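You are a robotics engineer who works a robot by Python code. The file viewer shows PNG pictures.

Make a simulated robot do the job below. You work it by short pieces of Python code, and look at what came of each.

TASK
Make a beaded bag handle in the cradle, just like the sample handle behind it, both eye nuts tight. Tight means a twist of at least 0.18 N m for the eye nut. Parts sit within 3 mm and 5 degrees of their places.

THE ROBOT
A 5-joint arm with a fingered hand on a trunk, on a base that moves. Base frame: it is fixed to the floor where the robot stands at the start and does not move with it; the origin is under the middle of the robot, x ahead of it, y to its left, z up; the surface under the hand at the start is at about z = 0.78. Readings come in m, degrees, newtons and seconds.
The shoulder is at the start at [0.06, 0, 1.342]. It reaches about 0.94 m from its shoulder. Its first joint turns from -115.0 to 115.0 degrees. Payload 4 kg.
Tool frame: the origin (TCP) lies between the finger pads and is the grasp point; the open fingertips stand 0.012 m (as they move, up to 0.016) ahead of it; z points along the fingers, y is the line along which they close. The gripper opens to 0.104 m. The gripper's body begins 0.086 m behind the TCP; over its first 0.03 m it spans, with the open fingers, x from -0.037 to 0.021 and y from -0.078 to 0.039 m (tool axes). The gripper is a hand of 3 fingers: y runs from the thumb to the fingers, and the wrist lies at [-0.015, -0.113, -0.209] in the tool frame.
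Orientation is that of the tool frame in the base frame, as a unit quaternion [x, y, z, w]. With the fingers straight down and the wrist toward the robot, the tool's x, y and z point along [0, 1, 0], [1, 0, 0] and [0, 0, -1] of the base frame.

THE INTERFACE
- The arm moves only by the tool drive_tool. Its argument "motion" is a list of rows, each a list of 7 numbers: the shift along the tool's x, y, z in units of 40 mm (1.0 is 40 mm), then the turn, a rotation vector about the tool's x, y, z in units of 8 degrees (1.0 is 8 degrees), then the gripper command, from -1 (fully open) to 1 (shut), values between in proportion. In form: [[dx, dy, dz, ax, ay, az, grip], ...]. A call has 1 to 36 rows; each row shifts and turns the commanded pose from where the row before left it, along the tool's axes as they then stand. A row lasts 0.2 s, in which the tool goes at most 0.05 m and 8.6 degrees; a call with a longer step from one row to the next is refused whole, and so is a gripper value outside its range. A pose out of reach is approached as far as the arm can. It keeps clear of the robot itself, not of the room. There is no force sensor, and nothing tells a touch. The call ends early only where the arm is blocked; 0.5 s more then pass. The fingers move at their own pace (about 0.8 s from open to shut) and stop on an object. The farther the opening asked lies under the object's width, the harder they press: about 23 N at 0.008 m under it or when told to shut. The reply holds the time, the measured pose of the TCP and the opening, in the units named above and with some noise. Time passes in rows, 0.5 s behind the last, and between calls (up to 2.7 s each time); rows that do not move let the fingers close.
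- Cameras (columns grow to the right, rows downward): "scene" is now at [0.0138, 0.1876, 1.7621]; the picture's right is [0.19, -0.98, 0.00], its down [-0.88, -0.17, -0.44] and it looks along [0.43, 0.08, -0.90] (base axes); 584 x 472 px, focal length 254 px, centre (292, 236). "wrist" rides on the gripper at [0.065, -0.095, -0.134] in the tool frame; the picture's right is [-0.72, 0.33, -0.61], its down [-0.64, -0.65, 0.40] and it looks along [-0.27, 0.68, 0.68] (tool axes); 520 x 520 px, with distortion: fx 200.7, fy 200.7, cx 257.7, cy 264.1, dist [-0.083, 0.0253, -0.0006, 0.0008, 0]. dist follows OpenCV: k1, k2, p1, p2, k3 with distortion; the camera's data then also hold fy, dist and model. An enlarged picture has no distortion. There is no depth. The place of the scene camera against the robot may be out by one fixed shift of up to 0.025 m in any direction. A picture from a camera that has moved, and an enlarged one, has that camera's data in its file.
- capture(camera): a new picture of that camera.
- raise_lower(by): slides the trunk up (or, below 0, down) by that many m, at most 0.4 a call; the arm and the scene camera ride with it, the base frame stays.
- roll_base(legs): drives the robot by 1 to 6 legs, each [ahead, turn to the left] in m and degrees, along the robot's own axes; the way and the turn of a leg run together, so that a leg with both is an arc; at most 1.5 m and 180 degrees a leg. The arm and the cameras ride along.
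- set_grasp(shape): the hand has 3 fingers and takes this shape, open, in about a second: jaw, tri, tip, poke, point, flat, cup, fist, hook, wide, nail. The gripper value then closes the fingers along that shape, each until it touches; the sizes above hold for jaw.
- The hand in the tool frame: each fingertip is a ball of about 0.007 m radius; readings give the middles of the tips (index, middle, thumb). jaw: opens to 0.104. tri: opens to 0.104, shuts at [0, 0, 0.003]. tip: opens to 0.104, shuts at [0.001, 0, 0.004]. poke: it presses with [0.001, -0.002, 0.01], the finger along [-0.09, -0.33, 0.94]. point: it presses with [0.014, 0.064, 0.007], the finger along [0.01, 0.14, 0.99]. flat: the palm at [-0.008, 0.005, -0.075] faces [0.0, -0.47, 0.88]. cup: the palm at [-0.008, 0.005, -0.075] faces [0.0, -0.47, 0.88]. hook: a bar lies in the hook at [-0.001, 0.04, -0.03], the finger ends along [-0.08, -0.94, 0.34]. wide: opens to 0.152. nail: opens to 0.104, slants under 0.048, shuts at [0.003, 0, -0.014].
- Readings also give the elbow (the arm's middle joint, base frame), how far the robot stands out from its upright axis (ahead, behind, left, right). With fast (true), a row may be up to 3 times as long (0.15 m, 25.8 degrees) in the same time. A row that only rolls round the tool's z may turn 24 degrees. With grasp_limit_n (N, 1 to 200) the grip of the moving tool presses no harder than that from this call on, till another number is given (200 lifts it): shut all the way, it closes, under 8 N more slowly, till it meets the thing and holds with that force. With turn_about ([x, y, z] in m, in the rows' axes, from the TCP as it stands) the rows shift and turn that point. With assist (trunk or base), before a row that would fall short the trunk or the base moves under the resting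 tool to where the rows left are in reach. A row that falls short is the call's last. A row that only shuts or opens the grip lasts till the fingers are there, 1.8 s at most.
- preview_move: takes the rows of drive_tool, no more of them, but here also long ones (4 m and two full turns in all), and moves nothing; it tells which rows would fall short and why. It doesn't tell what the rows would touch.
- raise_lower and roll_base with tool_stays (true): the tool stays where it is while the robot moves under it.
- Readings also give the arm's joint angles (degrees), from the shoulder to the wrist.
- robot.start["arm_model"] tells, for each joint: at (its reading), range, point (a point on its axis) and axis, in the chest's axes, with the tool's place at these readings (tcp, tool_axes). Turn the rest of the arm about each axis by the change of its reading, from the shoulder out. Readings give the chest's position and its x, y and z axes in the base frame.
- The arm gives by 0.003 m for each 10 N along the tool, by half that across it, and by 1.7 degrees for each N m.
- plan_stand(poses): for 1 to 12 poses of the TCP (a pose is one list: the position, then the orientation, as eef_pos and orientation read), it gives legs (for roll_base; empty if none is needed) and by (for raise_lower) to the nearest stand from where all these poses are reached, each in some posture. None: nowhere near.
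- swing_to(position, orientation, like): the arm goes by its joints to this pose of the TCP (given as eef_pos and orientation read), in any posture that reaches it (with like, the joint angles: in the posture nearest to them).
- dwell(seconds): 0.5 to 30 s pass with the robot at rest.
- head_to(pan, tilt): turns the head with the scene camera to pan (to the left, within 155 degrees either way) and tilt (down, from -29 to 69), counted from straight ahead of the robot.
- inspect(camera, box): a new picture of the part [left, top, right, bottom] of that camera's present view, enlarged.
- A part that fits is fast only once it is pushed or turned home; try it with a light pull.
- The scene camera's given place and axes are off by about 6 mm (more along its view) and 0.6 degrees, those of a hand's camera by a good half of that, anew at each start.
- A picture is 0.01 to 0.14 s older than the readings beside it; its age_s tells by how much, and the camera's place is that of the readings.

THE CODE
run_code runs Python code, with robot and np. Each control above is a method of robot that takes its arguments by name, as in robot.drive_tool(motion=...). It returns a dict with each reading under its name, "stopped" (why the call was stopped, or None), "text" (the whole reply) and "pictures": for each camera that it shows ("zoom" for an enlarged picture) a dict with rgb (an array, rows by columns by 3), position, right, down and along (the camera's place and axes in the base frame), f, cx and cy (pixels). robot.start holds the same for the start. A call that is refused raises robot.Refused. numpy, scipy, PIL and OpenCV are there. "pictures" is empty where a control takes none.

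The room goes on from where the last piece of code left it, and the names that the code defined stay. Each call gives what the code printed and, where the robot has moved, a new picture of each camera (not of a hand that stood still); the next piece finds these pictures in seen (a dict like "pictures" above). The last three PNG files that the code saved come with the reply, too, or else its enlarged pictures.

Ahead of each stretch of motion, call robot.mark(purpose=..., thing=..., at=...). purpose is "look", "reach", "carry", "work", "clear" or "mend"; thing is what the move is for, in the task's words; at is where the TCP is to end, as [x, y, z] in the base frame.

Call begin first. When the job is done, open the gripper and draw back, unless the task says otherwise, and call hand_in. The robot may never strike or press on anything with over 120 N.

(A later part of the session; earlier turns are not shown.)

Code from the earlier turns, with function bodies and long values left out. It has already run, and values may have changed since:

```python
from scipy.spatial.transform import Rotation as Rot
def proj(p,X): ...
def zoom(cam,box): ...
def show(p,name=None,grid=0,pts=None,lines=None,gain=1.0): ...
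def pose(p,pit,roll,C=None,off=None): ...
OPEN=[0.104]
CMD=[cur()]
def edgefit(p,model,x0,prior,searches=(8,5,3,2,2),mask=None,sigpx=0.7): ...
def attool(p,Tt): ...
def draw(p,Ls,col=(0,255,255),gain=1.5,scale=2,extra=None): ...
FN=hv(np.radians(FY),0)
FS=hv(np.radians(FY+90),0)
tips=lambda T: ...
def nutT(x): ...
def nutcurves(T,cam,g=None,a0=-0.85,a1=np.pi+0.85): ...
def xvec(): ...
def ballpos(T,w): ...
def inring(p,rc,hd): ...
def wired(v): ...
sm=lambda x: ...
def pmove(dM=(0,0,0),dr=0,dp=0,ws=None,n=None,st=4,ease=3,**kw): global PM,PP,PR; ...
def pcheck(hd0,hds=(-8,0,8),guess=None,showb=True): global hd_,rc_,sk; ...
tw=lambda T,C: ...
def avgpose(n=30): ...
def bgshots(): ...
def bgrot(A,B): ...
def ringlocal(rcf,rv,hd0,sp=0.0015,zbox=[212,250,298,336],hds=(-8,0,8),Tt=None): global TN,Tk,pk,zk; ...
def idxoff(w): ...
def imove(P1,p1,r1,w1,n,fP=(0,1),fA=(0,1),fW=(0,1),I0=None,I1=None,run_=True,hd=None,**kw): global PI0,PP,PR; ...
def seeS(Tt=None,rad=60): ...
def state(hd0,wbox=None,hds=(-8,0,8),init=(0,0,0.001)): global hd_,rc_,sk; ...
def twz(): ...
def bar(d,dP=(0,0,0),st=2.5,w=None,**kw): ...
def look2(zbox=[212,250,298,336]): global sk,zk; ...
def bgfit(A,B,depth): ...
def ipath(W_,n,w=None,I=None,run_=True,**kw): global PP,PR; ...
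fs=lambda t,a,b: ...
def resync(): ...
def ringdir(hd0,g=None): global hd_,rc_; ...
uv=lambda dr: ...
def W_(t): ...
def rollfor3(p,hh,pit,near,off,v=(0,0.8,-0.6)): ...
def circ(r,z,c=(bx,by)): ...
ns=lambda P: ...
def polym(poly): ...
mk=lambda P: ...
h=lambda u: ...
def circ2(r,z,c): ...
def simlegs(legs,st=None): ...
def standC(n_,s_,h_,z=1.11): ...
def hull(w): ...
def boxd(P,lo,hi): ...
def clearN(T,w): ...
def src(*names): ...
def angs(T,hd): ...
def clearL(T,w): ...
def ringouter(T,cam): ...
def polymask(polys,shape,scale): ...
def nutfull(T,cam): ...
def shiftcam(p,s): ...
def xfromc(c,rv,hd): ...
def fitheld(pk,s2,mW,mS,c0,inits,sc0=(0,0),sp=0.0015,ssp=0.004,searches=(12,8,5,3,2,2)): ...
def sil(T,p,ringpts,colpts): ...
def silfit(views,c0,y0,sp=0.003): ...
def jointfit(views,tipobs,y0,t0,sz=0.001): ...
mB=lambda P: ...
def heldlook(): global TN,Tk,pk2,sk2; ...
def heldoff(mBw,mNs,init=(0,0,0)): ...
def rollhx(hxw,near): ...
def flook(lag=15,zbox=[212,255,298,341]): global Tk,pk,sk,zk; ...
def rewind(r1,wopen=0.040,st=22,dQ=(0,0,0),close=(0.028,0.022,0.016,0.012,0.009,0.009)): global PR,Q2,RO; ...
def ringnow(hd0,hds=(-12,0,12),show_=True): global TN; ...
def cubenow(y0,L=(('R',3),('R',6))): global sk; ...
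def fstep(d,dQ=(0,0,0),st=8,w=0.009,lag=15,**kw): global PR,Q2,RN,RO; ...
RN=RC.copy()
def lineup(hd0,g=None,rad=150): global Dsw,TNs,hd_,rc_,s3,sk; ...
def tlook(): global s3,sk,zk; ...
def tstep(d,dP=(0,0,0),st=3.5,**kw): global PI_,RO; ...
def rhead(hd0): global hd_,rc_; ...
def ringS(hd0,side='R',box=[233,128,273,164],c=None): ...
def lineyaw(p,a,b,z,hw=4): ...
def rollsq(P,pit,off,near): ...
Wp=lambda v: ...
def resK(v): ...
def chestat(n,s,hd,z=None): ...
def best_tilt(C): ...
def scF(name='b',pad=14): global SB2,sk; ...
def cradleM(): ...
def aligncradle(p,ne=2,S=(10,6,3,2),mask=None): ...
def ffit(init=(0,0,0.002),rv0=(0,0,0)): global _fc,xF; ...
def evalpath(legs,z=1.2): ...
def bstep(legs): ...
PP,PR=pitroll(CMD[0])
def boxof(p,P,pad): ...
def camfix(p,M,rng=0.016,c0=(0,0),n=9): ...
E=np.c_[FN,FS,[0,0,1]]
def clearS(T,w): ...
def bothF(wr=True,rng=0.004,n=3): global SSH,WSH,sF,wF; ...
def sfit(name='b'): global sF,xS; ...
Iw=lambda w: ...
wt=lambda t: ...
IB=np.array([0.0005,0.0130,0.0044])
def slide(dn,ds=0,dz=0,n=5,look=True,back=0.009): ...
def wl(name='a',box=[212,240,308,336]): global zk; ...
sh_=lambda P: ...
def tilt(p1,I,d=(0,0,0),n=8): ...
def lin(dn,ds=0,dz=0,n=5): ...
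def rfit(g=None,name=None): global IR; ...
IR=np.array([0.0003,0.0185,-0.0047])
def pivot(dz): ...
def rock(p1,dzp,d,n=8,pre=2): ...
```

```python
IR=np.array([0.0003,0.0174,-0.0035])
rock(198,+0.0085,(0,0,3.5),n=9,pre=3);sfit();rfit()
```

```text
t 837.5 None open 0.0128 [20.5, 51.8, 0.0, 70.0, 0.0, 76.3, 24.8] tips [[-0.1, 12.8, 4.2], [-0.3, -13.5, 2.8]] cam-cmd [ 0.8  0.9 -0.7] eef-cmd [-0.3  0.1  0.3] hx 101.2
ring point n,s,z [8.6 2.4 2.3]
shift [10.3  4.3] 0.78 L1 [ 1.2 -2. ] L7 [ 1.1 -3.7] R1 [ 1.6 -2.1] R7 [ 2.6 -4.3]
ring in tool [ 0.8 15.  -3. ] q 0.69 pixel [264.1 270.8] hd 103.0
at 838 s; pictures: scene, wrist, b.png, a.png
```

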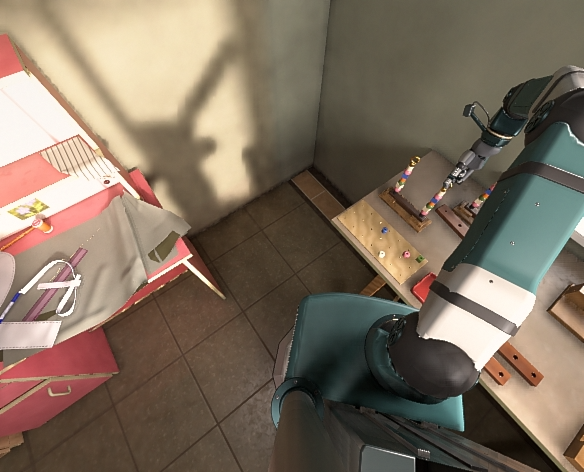

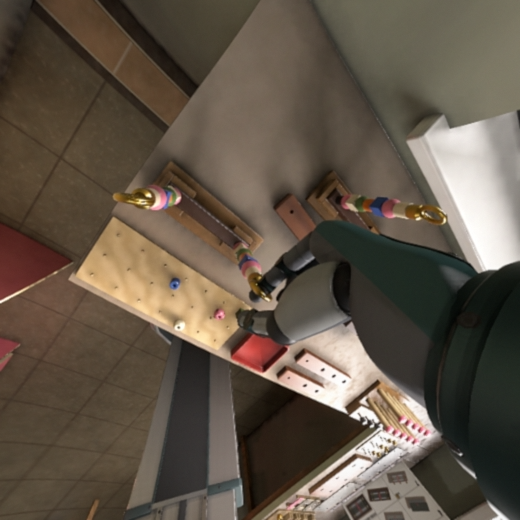

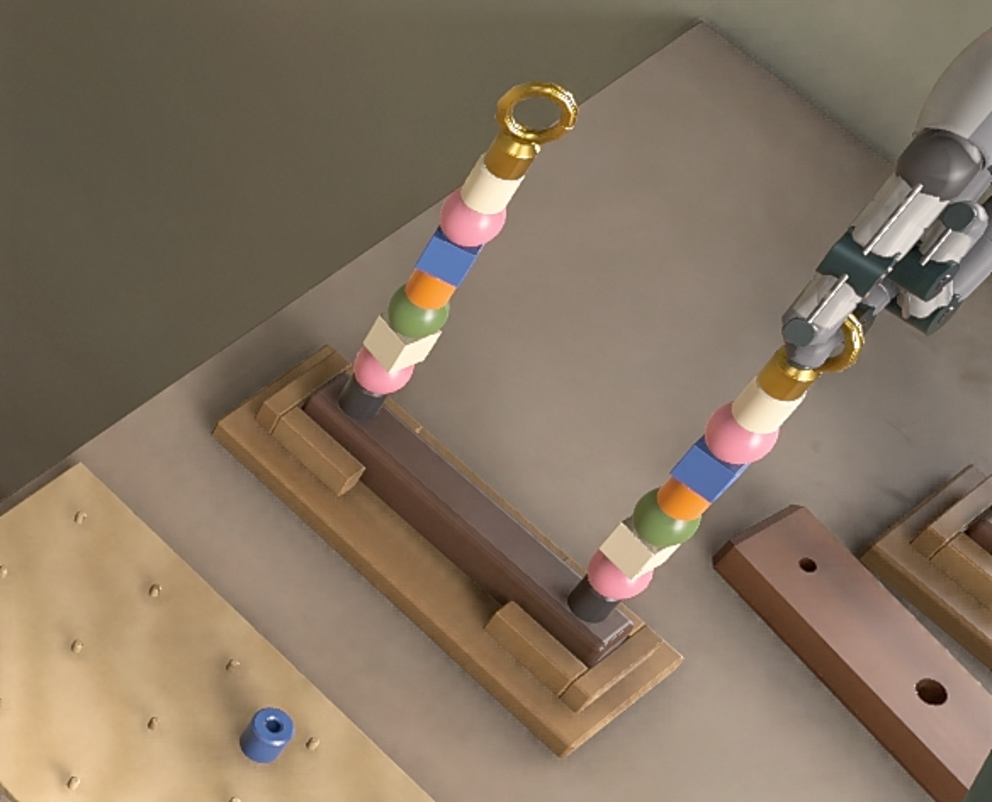

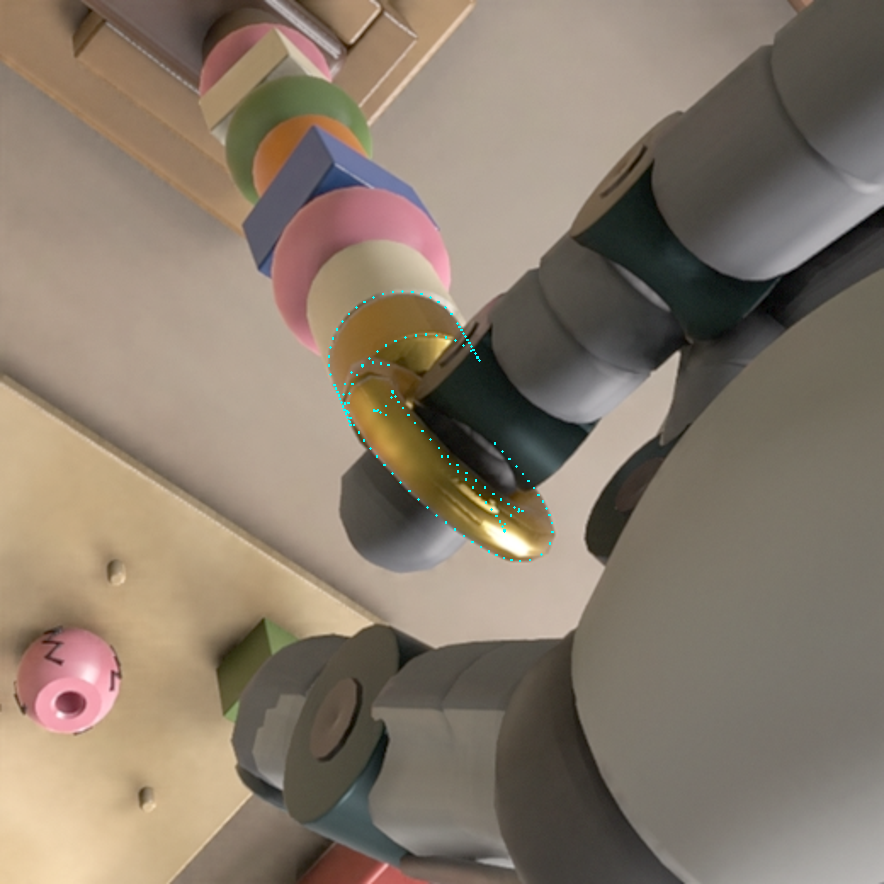

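```python
def rock2(p1,s1,z1,dn,n=8,pre=2):
    """bring the ring point to (s1,z1), then tilt to p1 while it goes back by dn (mm)"""
    Pa=(CMD[0]@np.r_[IR,1])[:3];a0=(Pa-RN)@E;Pb=RN+E@np.r_[a0[0],s1*1e-3,z1*1e-3];p0_,r0_,w_=PP,PR,OPEN[0];r1_=rollsq(Pb,p1,IR,PR);k=pre/(n+pre)
    a=lambda t:sm(np.clip((t-k)/(1-k),0,1))
    ipath(lambda t:(Pa+(Pb-Pa)*min(1,t/k)+FN*dn*1e-3*a(t),p0_+(p1-p0_)*a(t),r0_+(r1_-r0_)*a(t),w_),n+pre,I=IR);print('ring point n,s,z',(((CMD[0]@np.r_[IR,1])[:3]-RN)@E*1e3).round(1))
IR=np.array([0.0003,0.0164,-0.0020]);print((((CMD[0]@np.r_[IR,1])[:3]-RN)@E*1e3).round(1))
rock2(221,0.3,-2.0,1.5,n=8,pre=3);sfit();rfit(g=IR+[0,-0.001,0.0015])
```

```text
[6.8 2.4 2.2]
Traceback (most recent call last):
  File "code443", line 7, in <module>
    rock2(221,0.3,-2.0,1.5,n=8,pre=3);sfit();rfit(g=IR+[0,-0.001,0.0015])
    ~~~~~^^^^^^^^^^^^^^^^^^^^^^^^^^^^
  File "code443", line 5, in rock2
    ipath(lambda t:(Pa+(Pb-Pa)*min(1,t/k)+FN*dn*1e-3*a(t),p0_+(p1-p0_)*a(t),r0_+(r1_-r0_)*a(t),w_),n+pre,I=IR);print('ring point n,s,z',(((CMD[0]@np.r_[IR,1])[:3]-RN)@E*1e3).round(1))
    ~~~~~^^^^^^^^^^^^^^^^^^^^^^^^^^^^^^^^^^^^^^^^^^^^^^^^^^^^^^^^^^^^^^^^^^^^^^^^^^^^^^^^^^^^^^^^^^^^^^^^^^^^^
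  File "code290", line 6, in ipath
    P,p_,r_,w_=W_(t);T,q,ok=pose(P,p_,r_,off=I(t) if callable(I) else I);assert ok;Ts.append(T);ws.append(w_)
                                                                                ^^
AssertionError
at 838 s; pictures: none, as the robot has not moved
```

```python
rock2(219.3,0.3,-2.0,1.2,n=8,pre=3);sfit();rfit(g=IR+[0,-0.001,0.0015])
```

```text
t 840.1 None open 0.0109 [20.7, 75.0, 0.0, 33.2, 0.0, 111.0, 29.1] tips [[0.0, 12.3, 3.8], [-0.3, -13.5, 2.8]] cam-cmd [0.2 1.6 0.3] eef-cmd [-1.4  1.5  1.8] hx 101.2
ring point n,s,z [ 8.   0.3 -2. ]
shift [10.3  4.3] 0.75 L1 [ 0.8 -1.4] L7 [ 1.6 -2.7] R1 [ 0.3 -1.4] R7 [ 2.1 -2. ]
ring in tool [-0.3 14.4 -1.3] q 0.62 pixel [261.3 280.5] hd 102.0
at 840 s; pictures: scene, wrist, b.png, a.png
```

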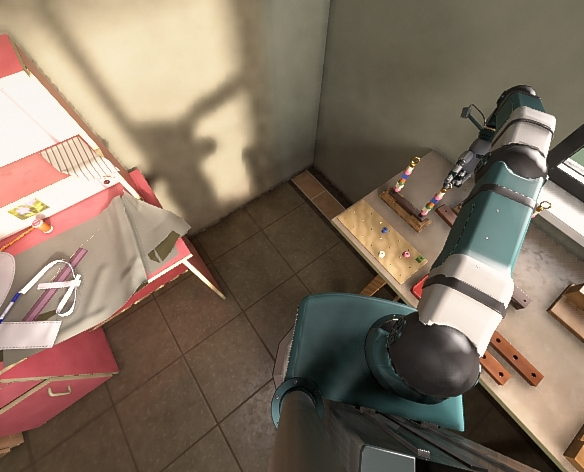

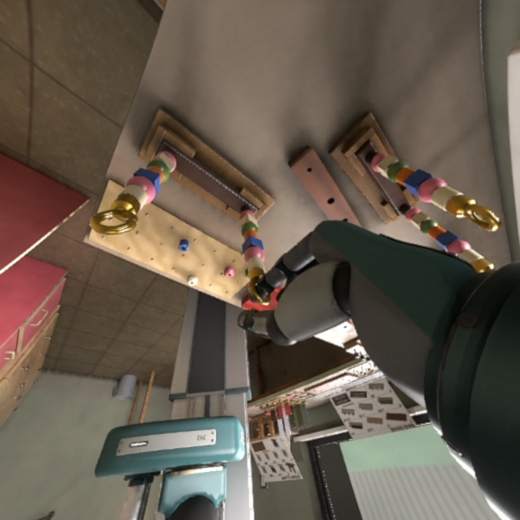

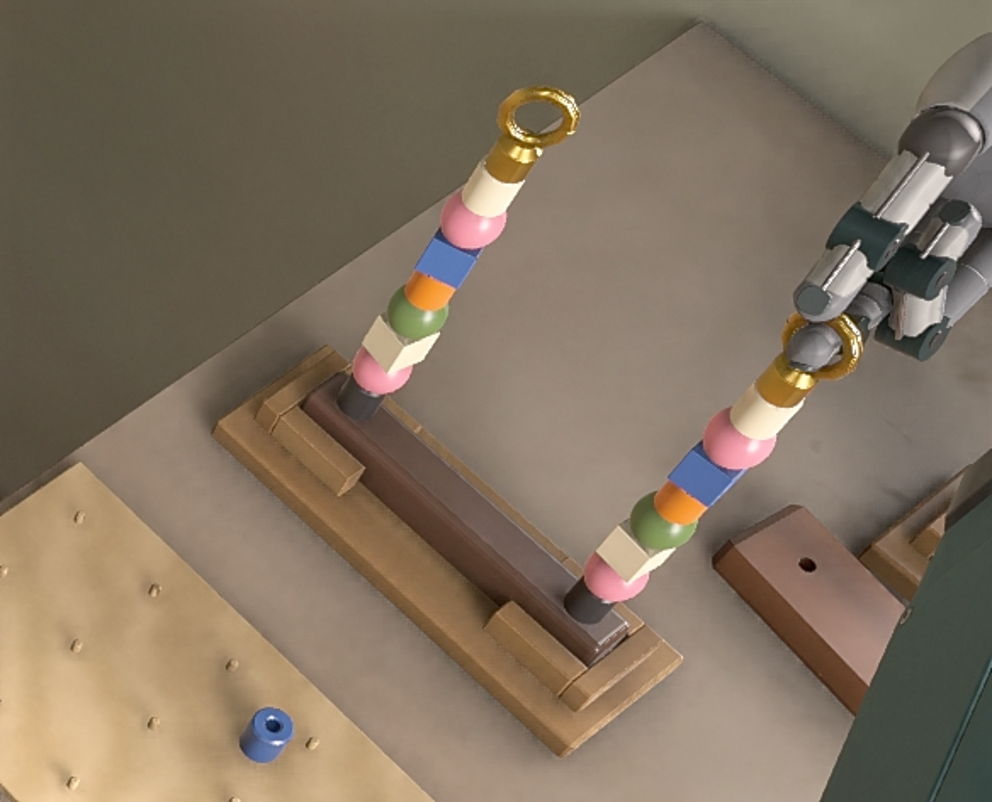

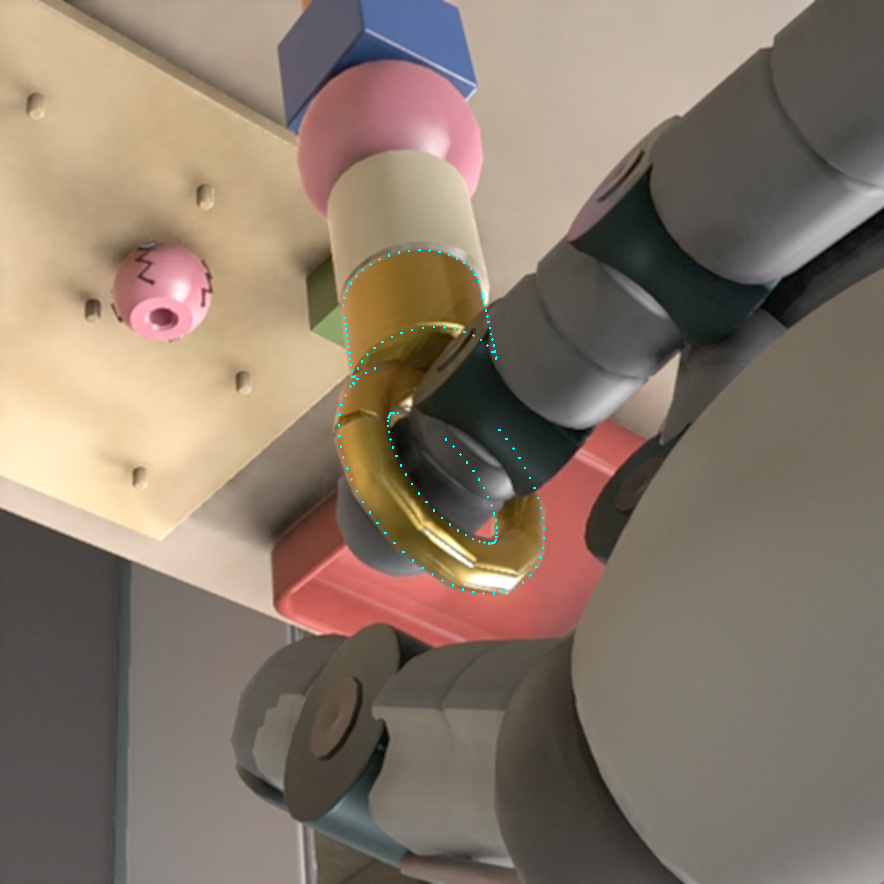

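```python
IR=np.array([0.0003,0.0155,-0.0006]);print((((CMD[0]@np.r_[IR,1])[:3]-RN)@E*1e3).round(1))
rock2(196,0.5,1.8,1.0,n=9,pre=3);sfit();rfit(g=IR+[0,-0.001,0.0015])
```

```text
[ 6.4  0.5 -1.6]
t 843.0 None open 0.0127 [20.7, 50.7, 0.0, 71.7, 0.0, 74.0, 24.2] tips [[1.1, 13.2, 4.1], [-0.3, -13.5, 2.8]] cam-cmd [ 1.7 -0.2  0.2] eef-cmd [-0.7  1.1 -0.1] hx 101.2
ring point n,s,z [7.4 0.5 1.8]
shift [10.5  4.3] 0.78 L1 [-1.8  1.9] L7 [ 2.5 -3. ] R1 [ 1.3 -1.2] R7 [ 3.3 -2.8]
ring in tool [ 0.3 14.4 -0.7] q 0.68 pixel [256.8 279.3] hd 102.8
at 843 s; pictures: scene, wrist, b.png, a.png
```

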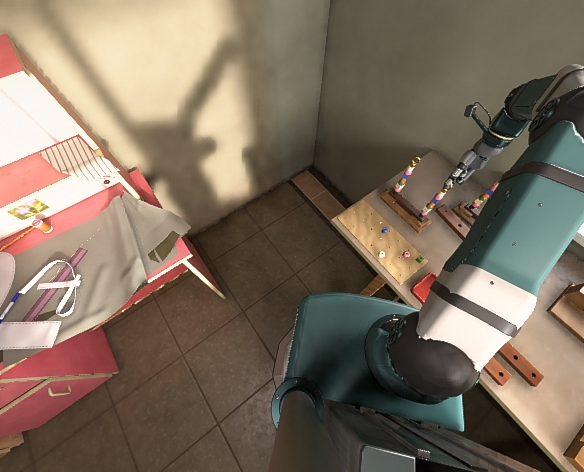

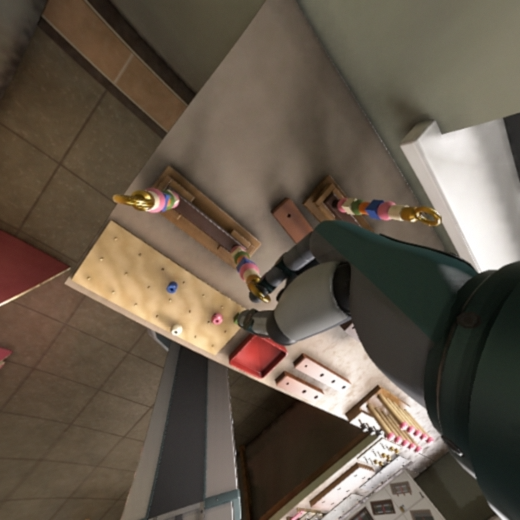

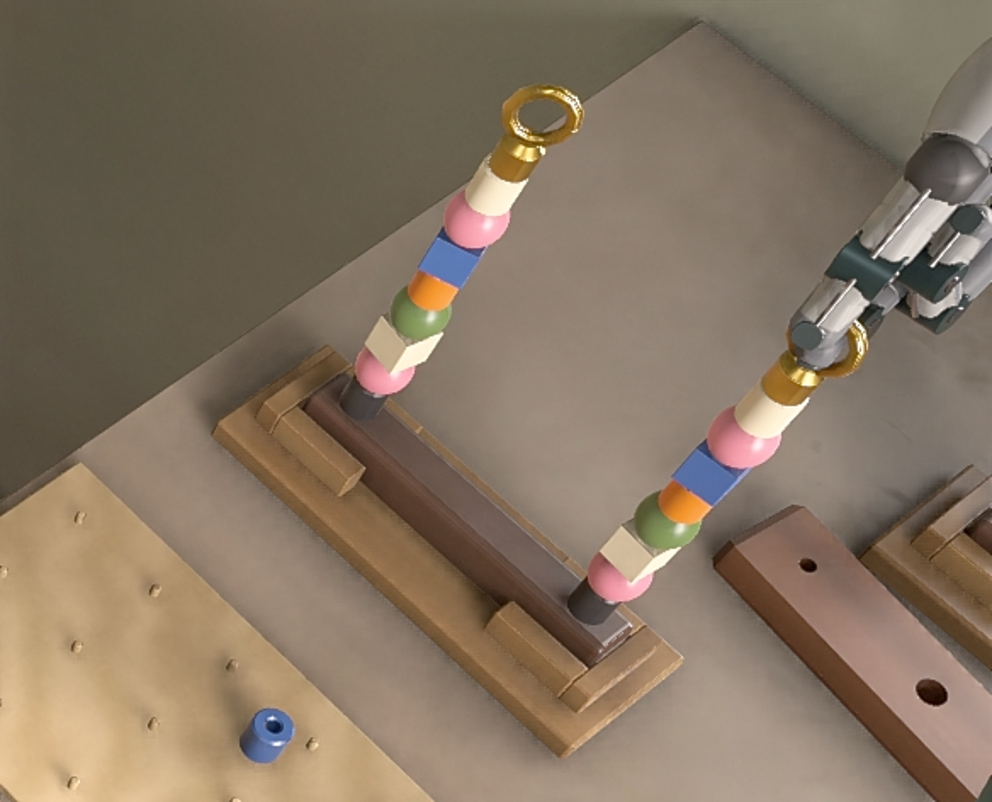

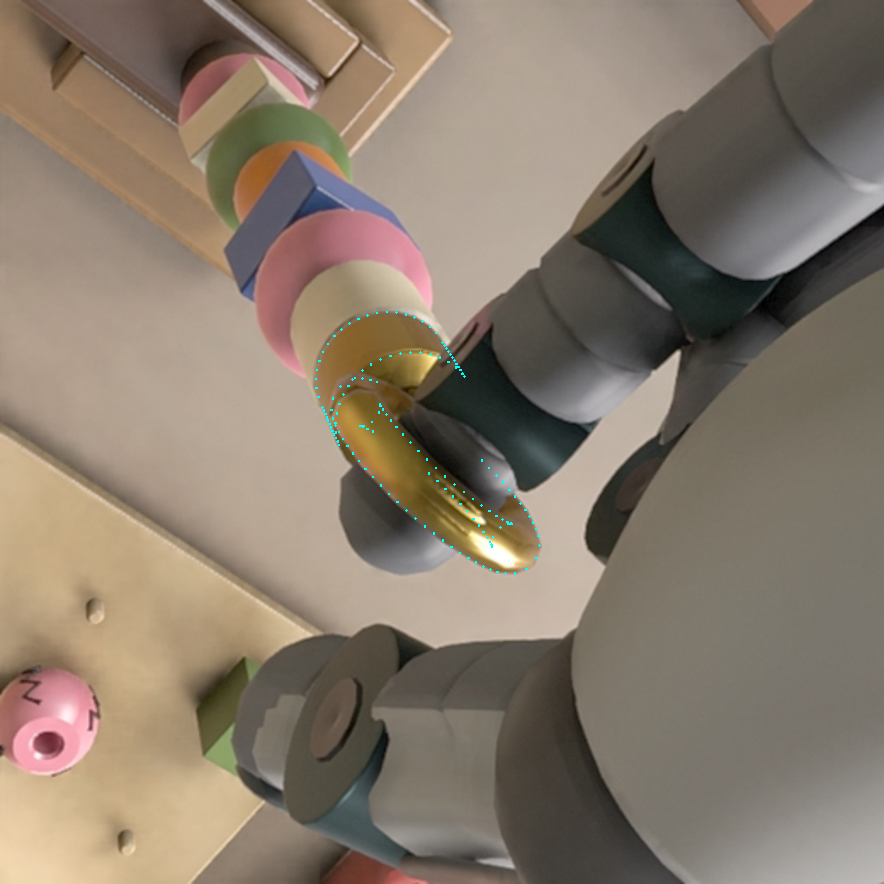

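```python
IR=np.array([0.0003,0.0152,-0.0002]);print((((CMD[0]@np.r_[IR,1])[:3]-RN)@E*1e3).round(1))
rock2(219.3,0.5,-2.0,0.3,n=8,pre=3);sfit();rfit(g=IR+[0,-0.001,0.0015])
```

```text
[6.9 0.5 1.8]
t 845.6 None open 0.0121 [20.8, 76.1, 0.0, 31.2, 0.0, 112.2, 29.1] tips [[-0.2, 12.5, 4.0], [-0.3, -13.5, 2.8]] cam-cmd [1.5 0.7 2.3] eef-cmd [-0.8  1.4  1.4] hx 101.2
ring point n,s,z [ 7.2  0.5 -2. ]
shift [10.6  4.2] 0.78 L1 [ 1.1 -1.3] L7 [ 2.  -2.8] R1 [ 0.5 -1.2] R7 [ 2.4 -2. ]
ring in tool [-1.1 15.9  1.9] q 0.62 pixel [256.  282.5] hd 102.3
at 846 s; pictures: scene, wrist, b.png, a.png
```

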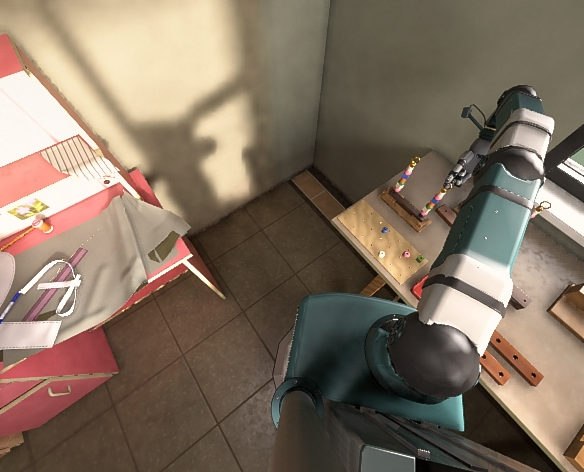

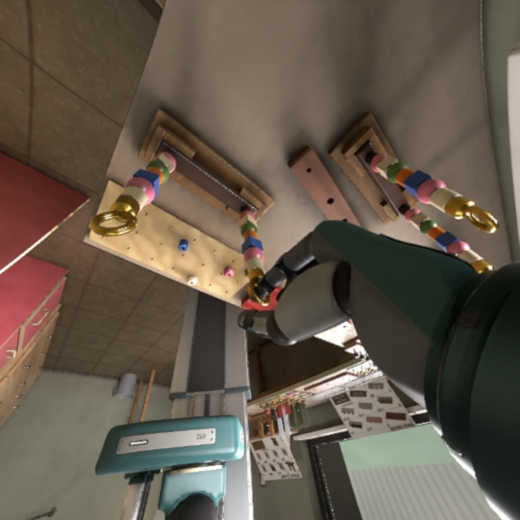

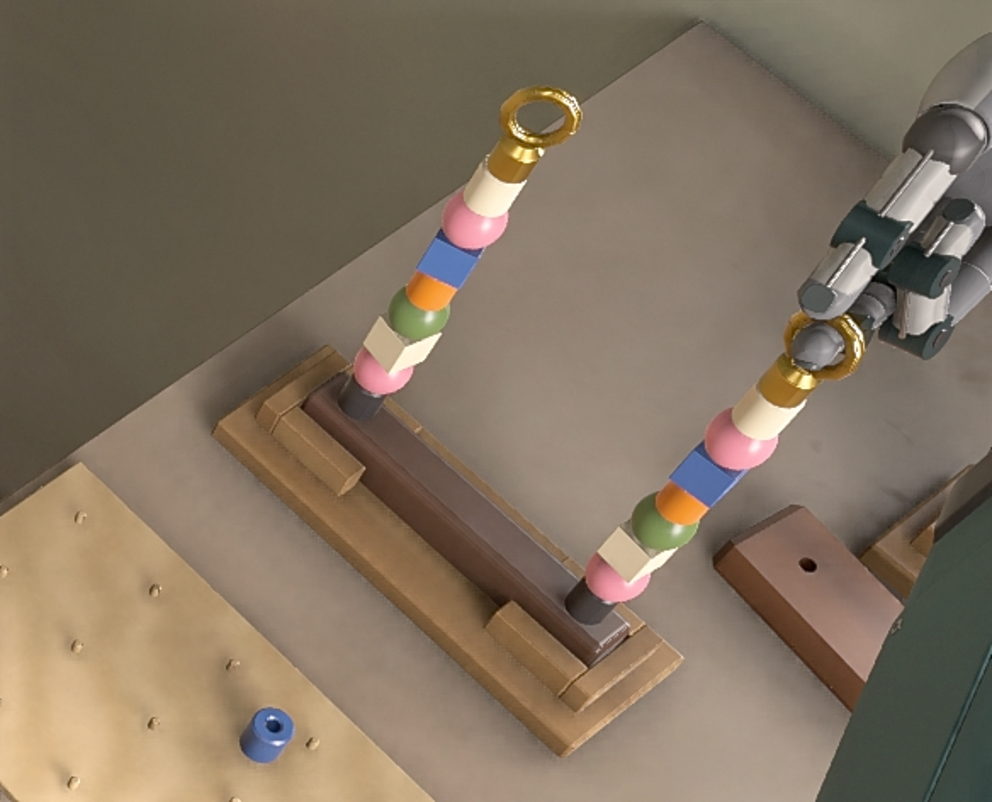

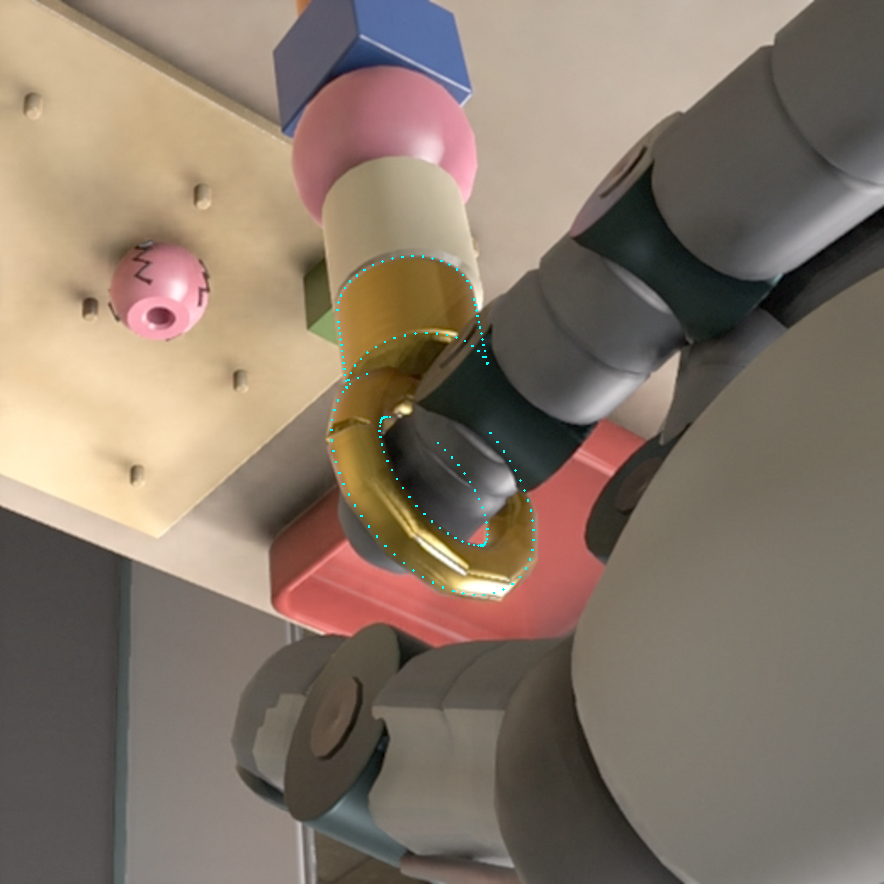

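```python
IR=np.array([0.0003,0.0147,0.0006]);print((((CMD[0]@np.r_[IR,1])[:3]-RN)@E*1e3).round(1))
lin(0,0,4.5,n=12);sfit();rfit(g=IR+[0,0,0.001])
```

```text
[ 6.3  0.6 -1.8]
t 848.5 None open 0.0116 [20.9, 75.4, 0.0, 32.0, 0.0, 112.0, 28.9] tips [[0.4, 14.6, 5.2], [-0.3, -13.5, 2.8]] cam-cmd [1.2 1.2 0.4] eef-cmd [-2.2  0.  -1. ] hx 101.2
ball n,s,z [2.2 1.2 3.1]
shift [10.3  4.3] 0.78 L1 [ 1.7 -0.8] L7 [ 2.6 -2.1] R1 [ 1.1 -0.6] R7 [ 3.2 -1.4]
ring in tool [ 0.4 15.9  0.1] q 0.61 pixel [256.2 273.6] hd 102.3
at 848 s; pictures: scene, wrist, b.png, a.png
```

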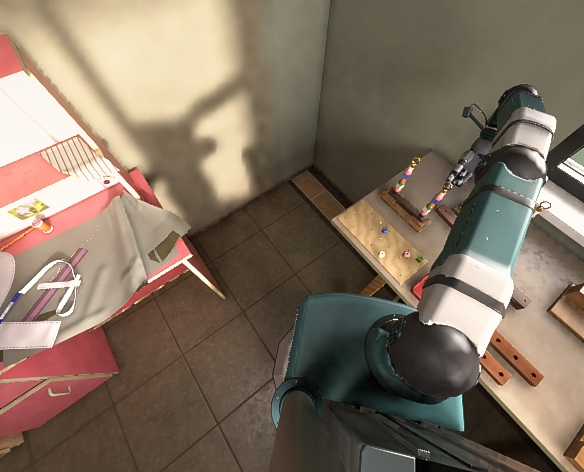

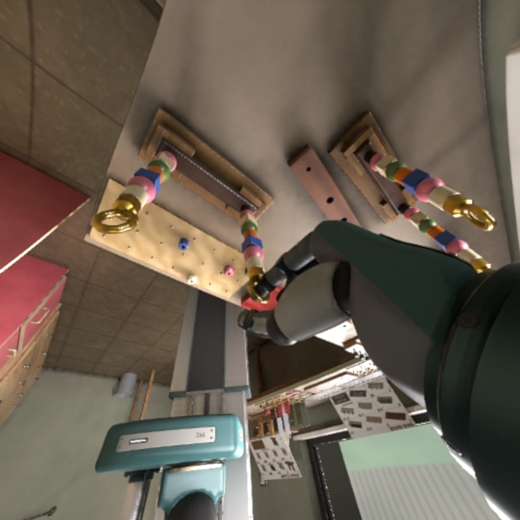

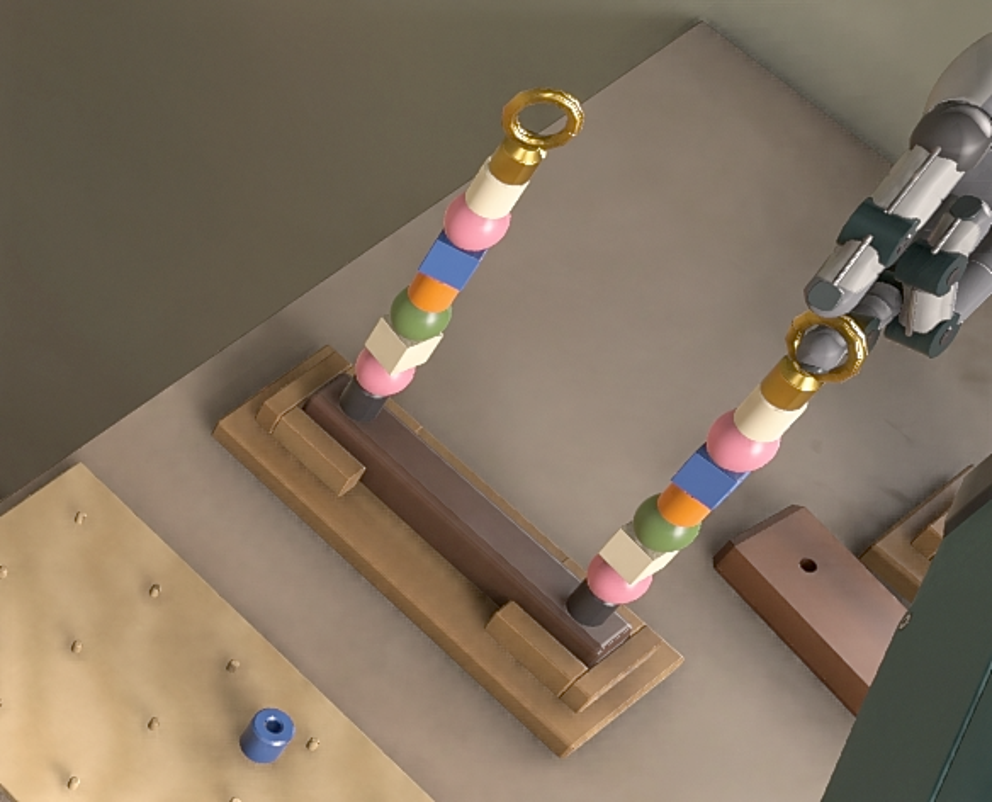

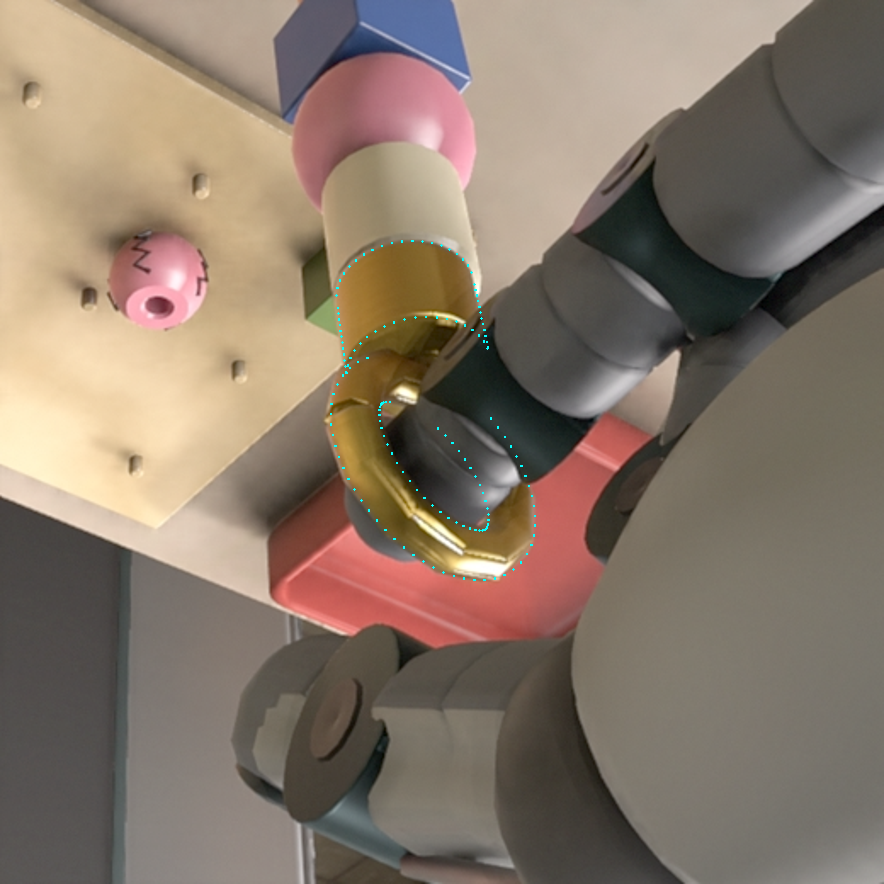

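```python
print((((CMD[0]@np.r_[IR,1])[:3]-RN)@E*1e3).round(1))
rock2(194,1.3,4.0,1.0,n=9,pre=1);sfit();rfit(g=IR+[0,0,0.001])
```

```text
[6.3 0.6 2.7]
t 851.0 None open 0.0109 [20.8, 48.8, 0.0, 74.3, 0.0, 70.9, 24.2] tips [[0.1, 13.3, 4.4], [-0.3, -13.5, 2.8]] cam-cmd [ 1.7  0.7 -0.6] eef-cmd [-0.4 -0.  -0.7] hx 101.2
ring point n,s,z [7.3 1.3 4. ]
shift [10.5  4.3] 0.77 L1 [ 2.1 -1.9] L7 [ 3.  -3.7] R1 [ 1.9 -1.8] R7 [ 3.8 -3.1]
ring in tool [-0.3 13.8  1.7] q 0.67 pixel [249.2 288.1] hd 103.3
at 851 s; pictures: scene, wrist, b.png, a.png
```

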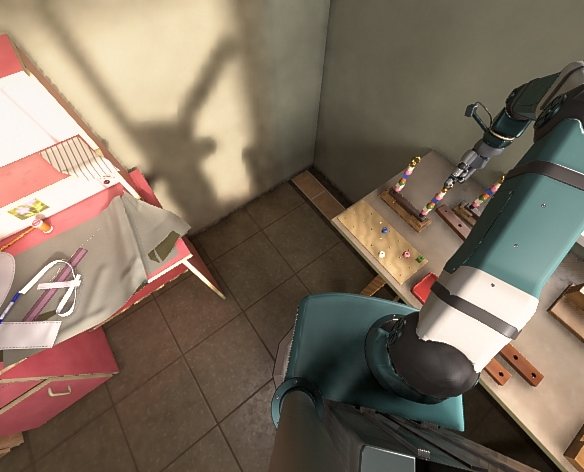

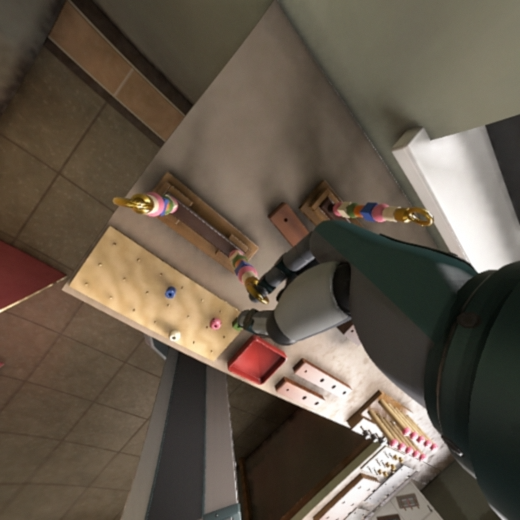

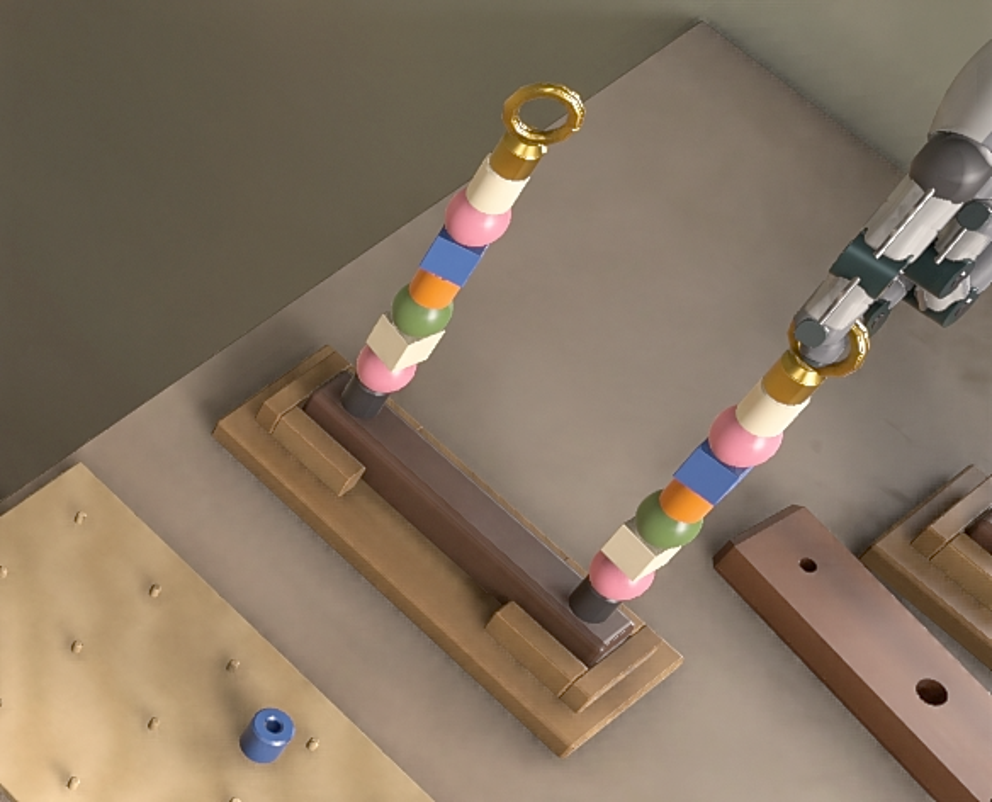

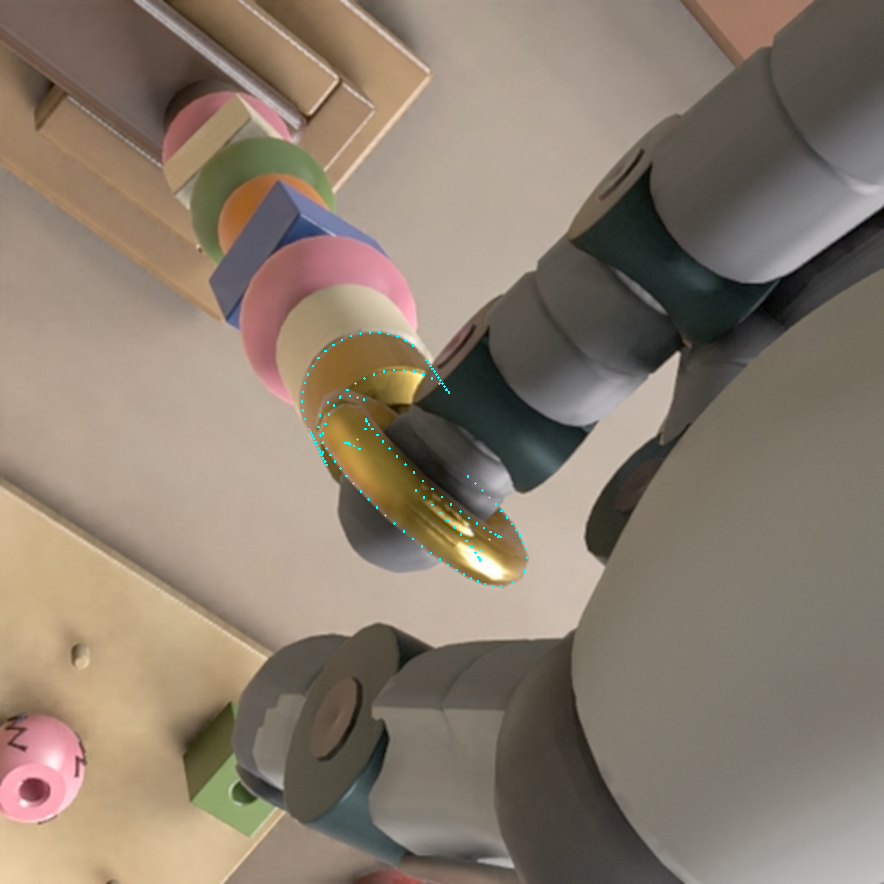

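```python
IR=np.array([0.0002,0.0139,0.0018]);print((((CMD[0]@np.r_[IR,1])[:3]-RN)@E*1e3).round(1))
rock2(219,1.0,-2.5,0.0,n=9,pre=3);sfit();rfit(g=IR+[0,-0.001,0.0015])
```

```text
[5.9 1.3 3.8]
t 854.0 None open 0.0121 [20.9, 75.8, 0.0, 31.9, 0.0, 111.2, 28.8] tips [[-0.4, 14.5, 4.0], [-0.3, -13.5, 2.8]] cam-cmd [ 1.3  0.3 -1.1] eef-cmd [-0.5 -0.2  0.1] hx 101.2
ring point n,s,z [ 5.9  1.  -2.5]
shift [10.4  4.4] 0.75 L1 [-2.3  0.6] L7 [ 3.4 -0.6] R1 [-2.2  1.1] R7 [-5.1  3.1]
ring in tool [ 2.5 13.9  3.6] q 0.42 pixel [231.1 281.7] hd 103.9
at 854 s; pictures: scene, wrist, b.png, a.png
```

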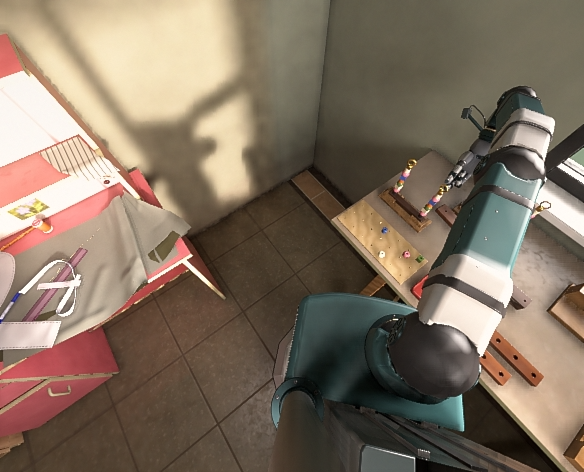

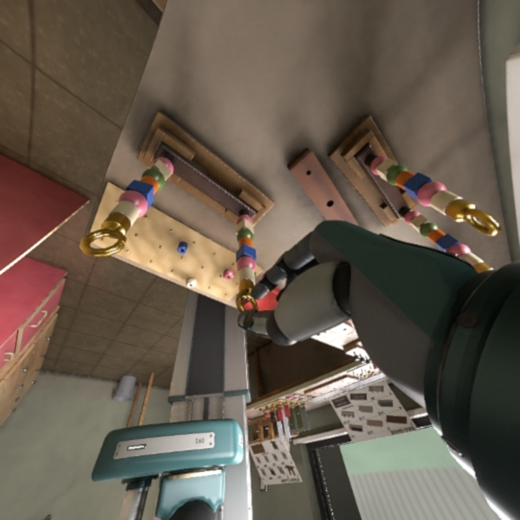

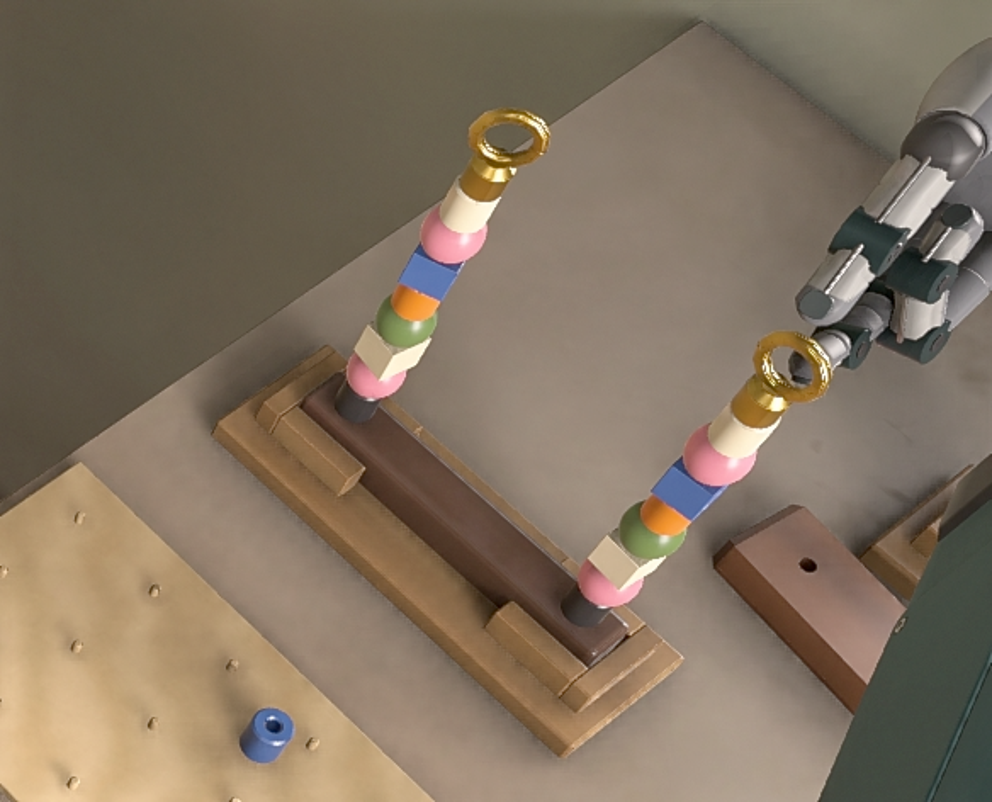

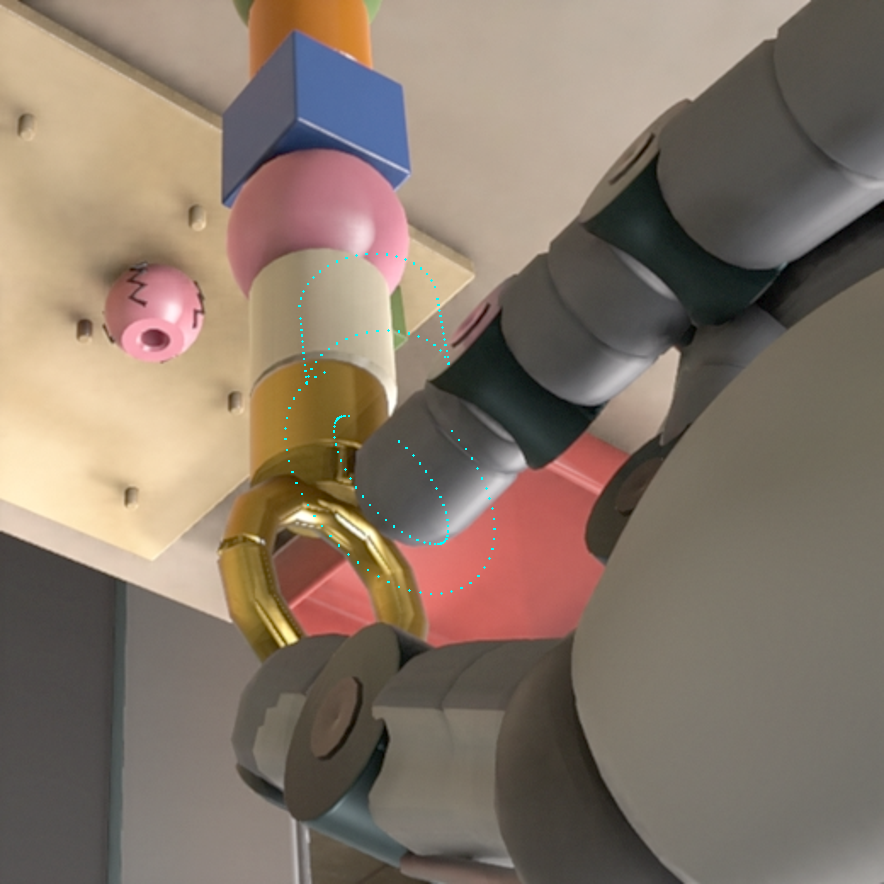

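```python
for t_ in tips(CMD[0]): print(((t_-RN)@E*1e3).round(1))
Pa=(CMD[0]@np.r_[IB,1])[:3];Pb=Pa+FN*0.020+[0,0,0.001];p0_,r0_=PP,PR;r1_=rollsq(Pb,213,IB,PR)
robot.mark(purpose='clear',thing='right eye nut',at=pose(Pb,213,r1_,off=IB)[0][:3,3].round(3).tolist())
f_=lambda t:0.55*t+0.45*t*t
ipath(lambda t:(Pa+(Pb-Pa)*f_(t),p0_+(213-p0_)*t*t,r0_+(r1_-r0_)*t*t,0.012),10,I=IB);sfit();wl()
```

```text
[ 3.9  0.2 -3.5]
[47.  -0.7 30.9]
[-3.   8.8 22.2]
t 856.8 None open 0.0122 [21.6, 74.0, 0.0, 32.7, 0.0, 106.3, 26.1] tips [[-0.1, 13.3, 3.9], [-0.3, -13.5, 2.8]] cam-cmd [0.1 0.7 1.1] eef-cmd [-1.   0.2  0. ] hx 101.2
shift [10.3  4.4] 0.71 L1 [-0.8 -0.5] L7 [-1.7 -0.5] R1 [-0.9 -0.3] R7 [-1.   0.3]
at 857 s; pictures: scene, wrist, b.png, a.png
```

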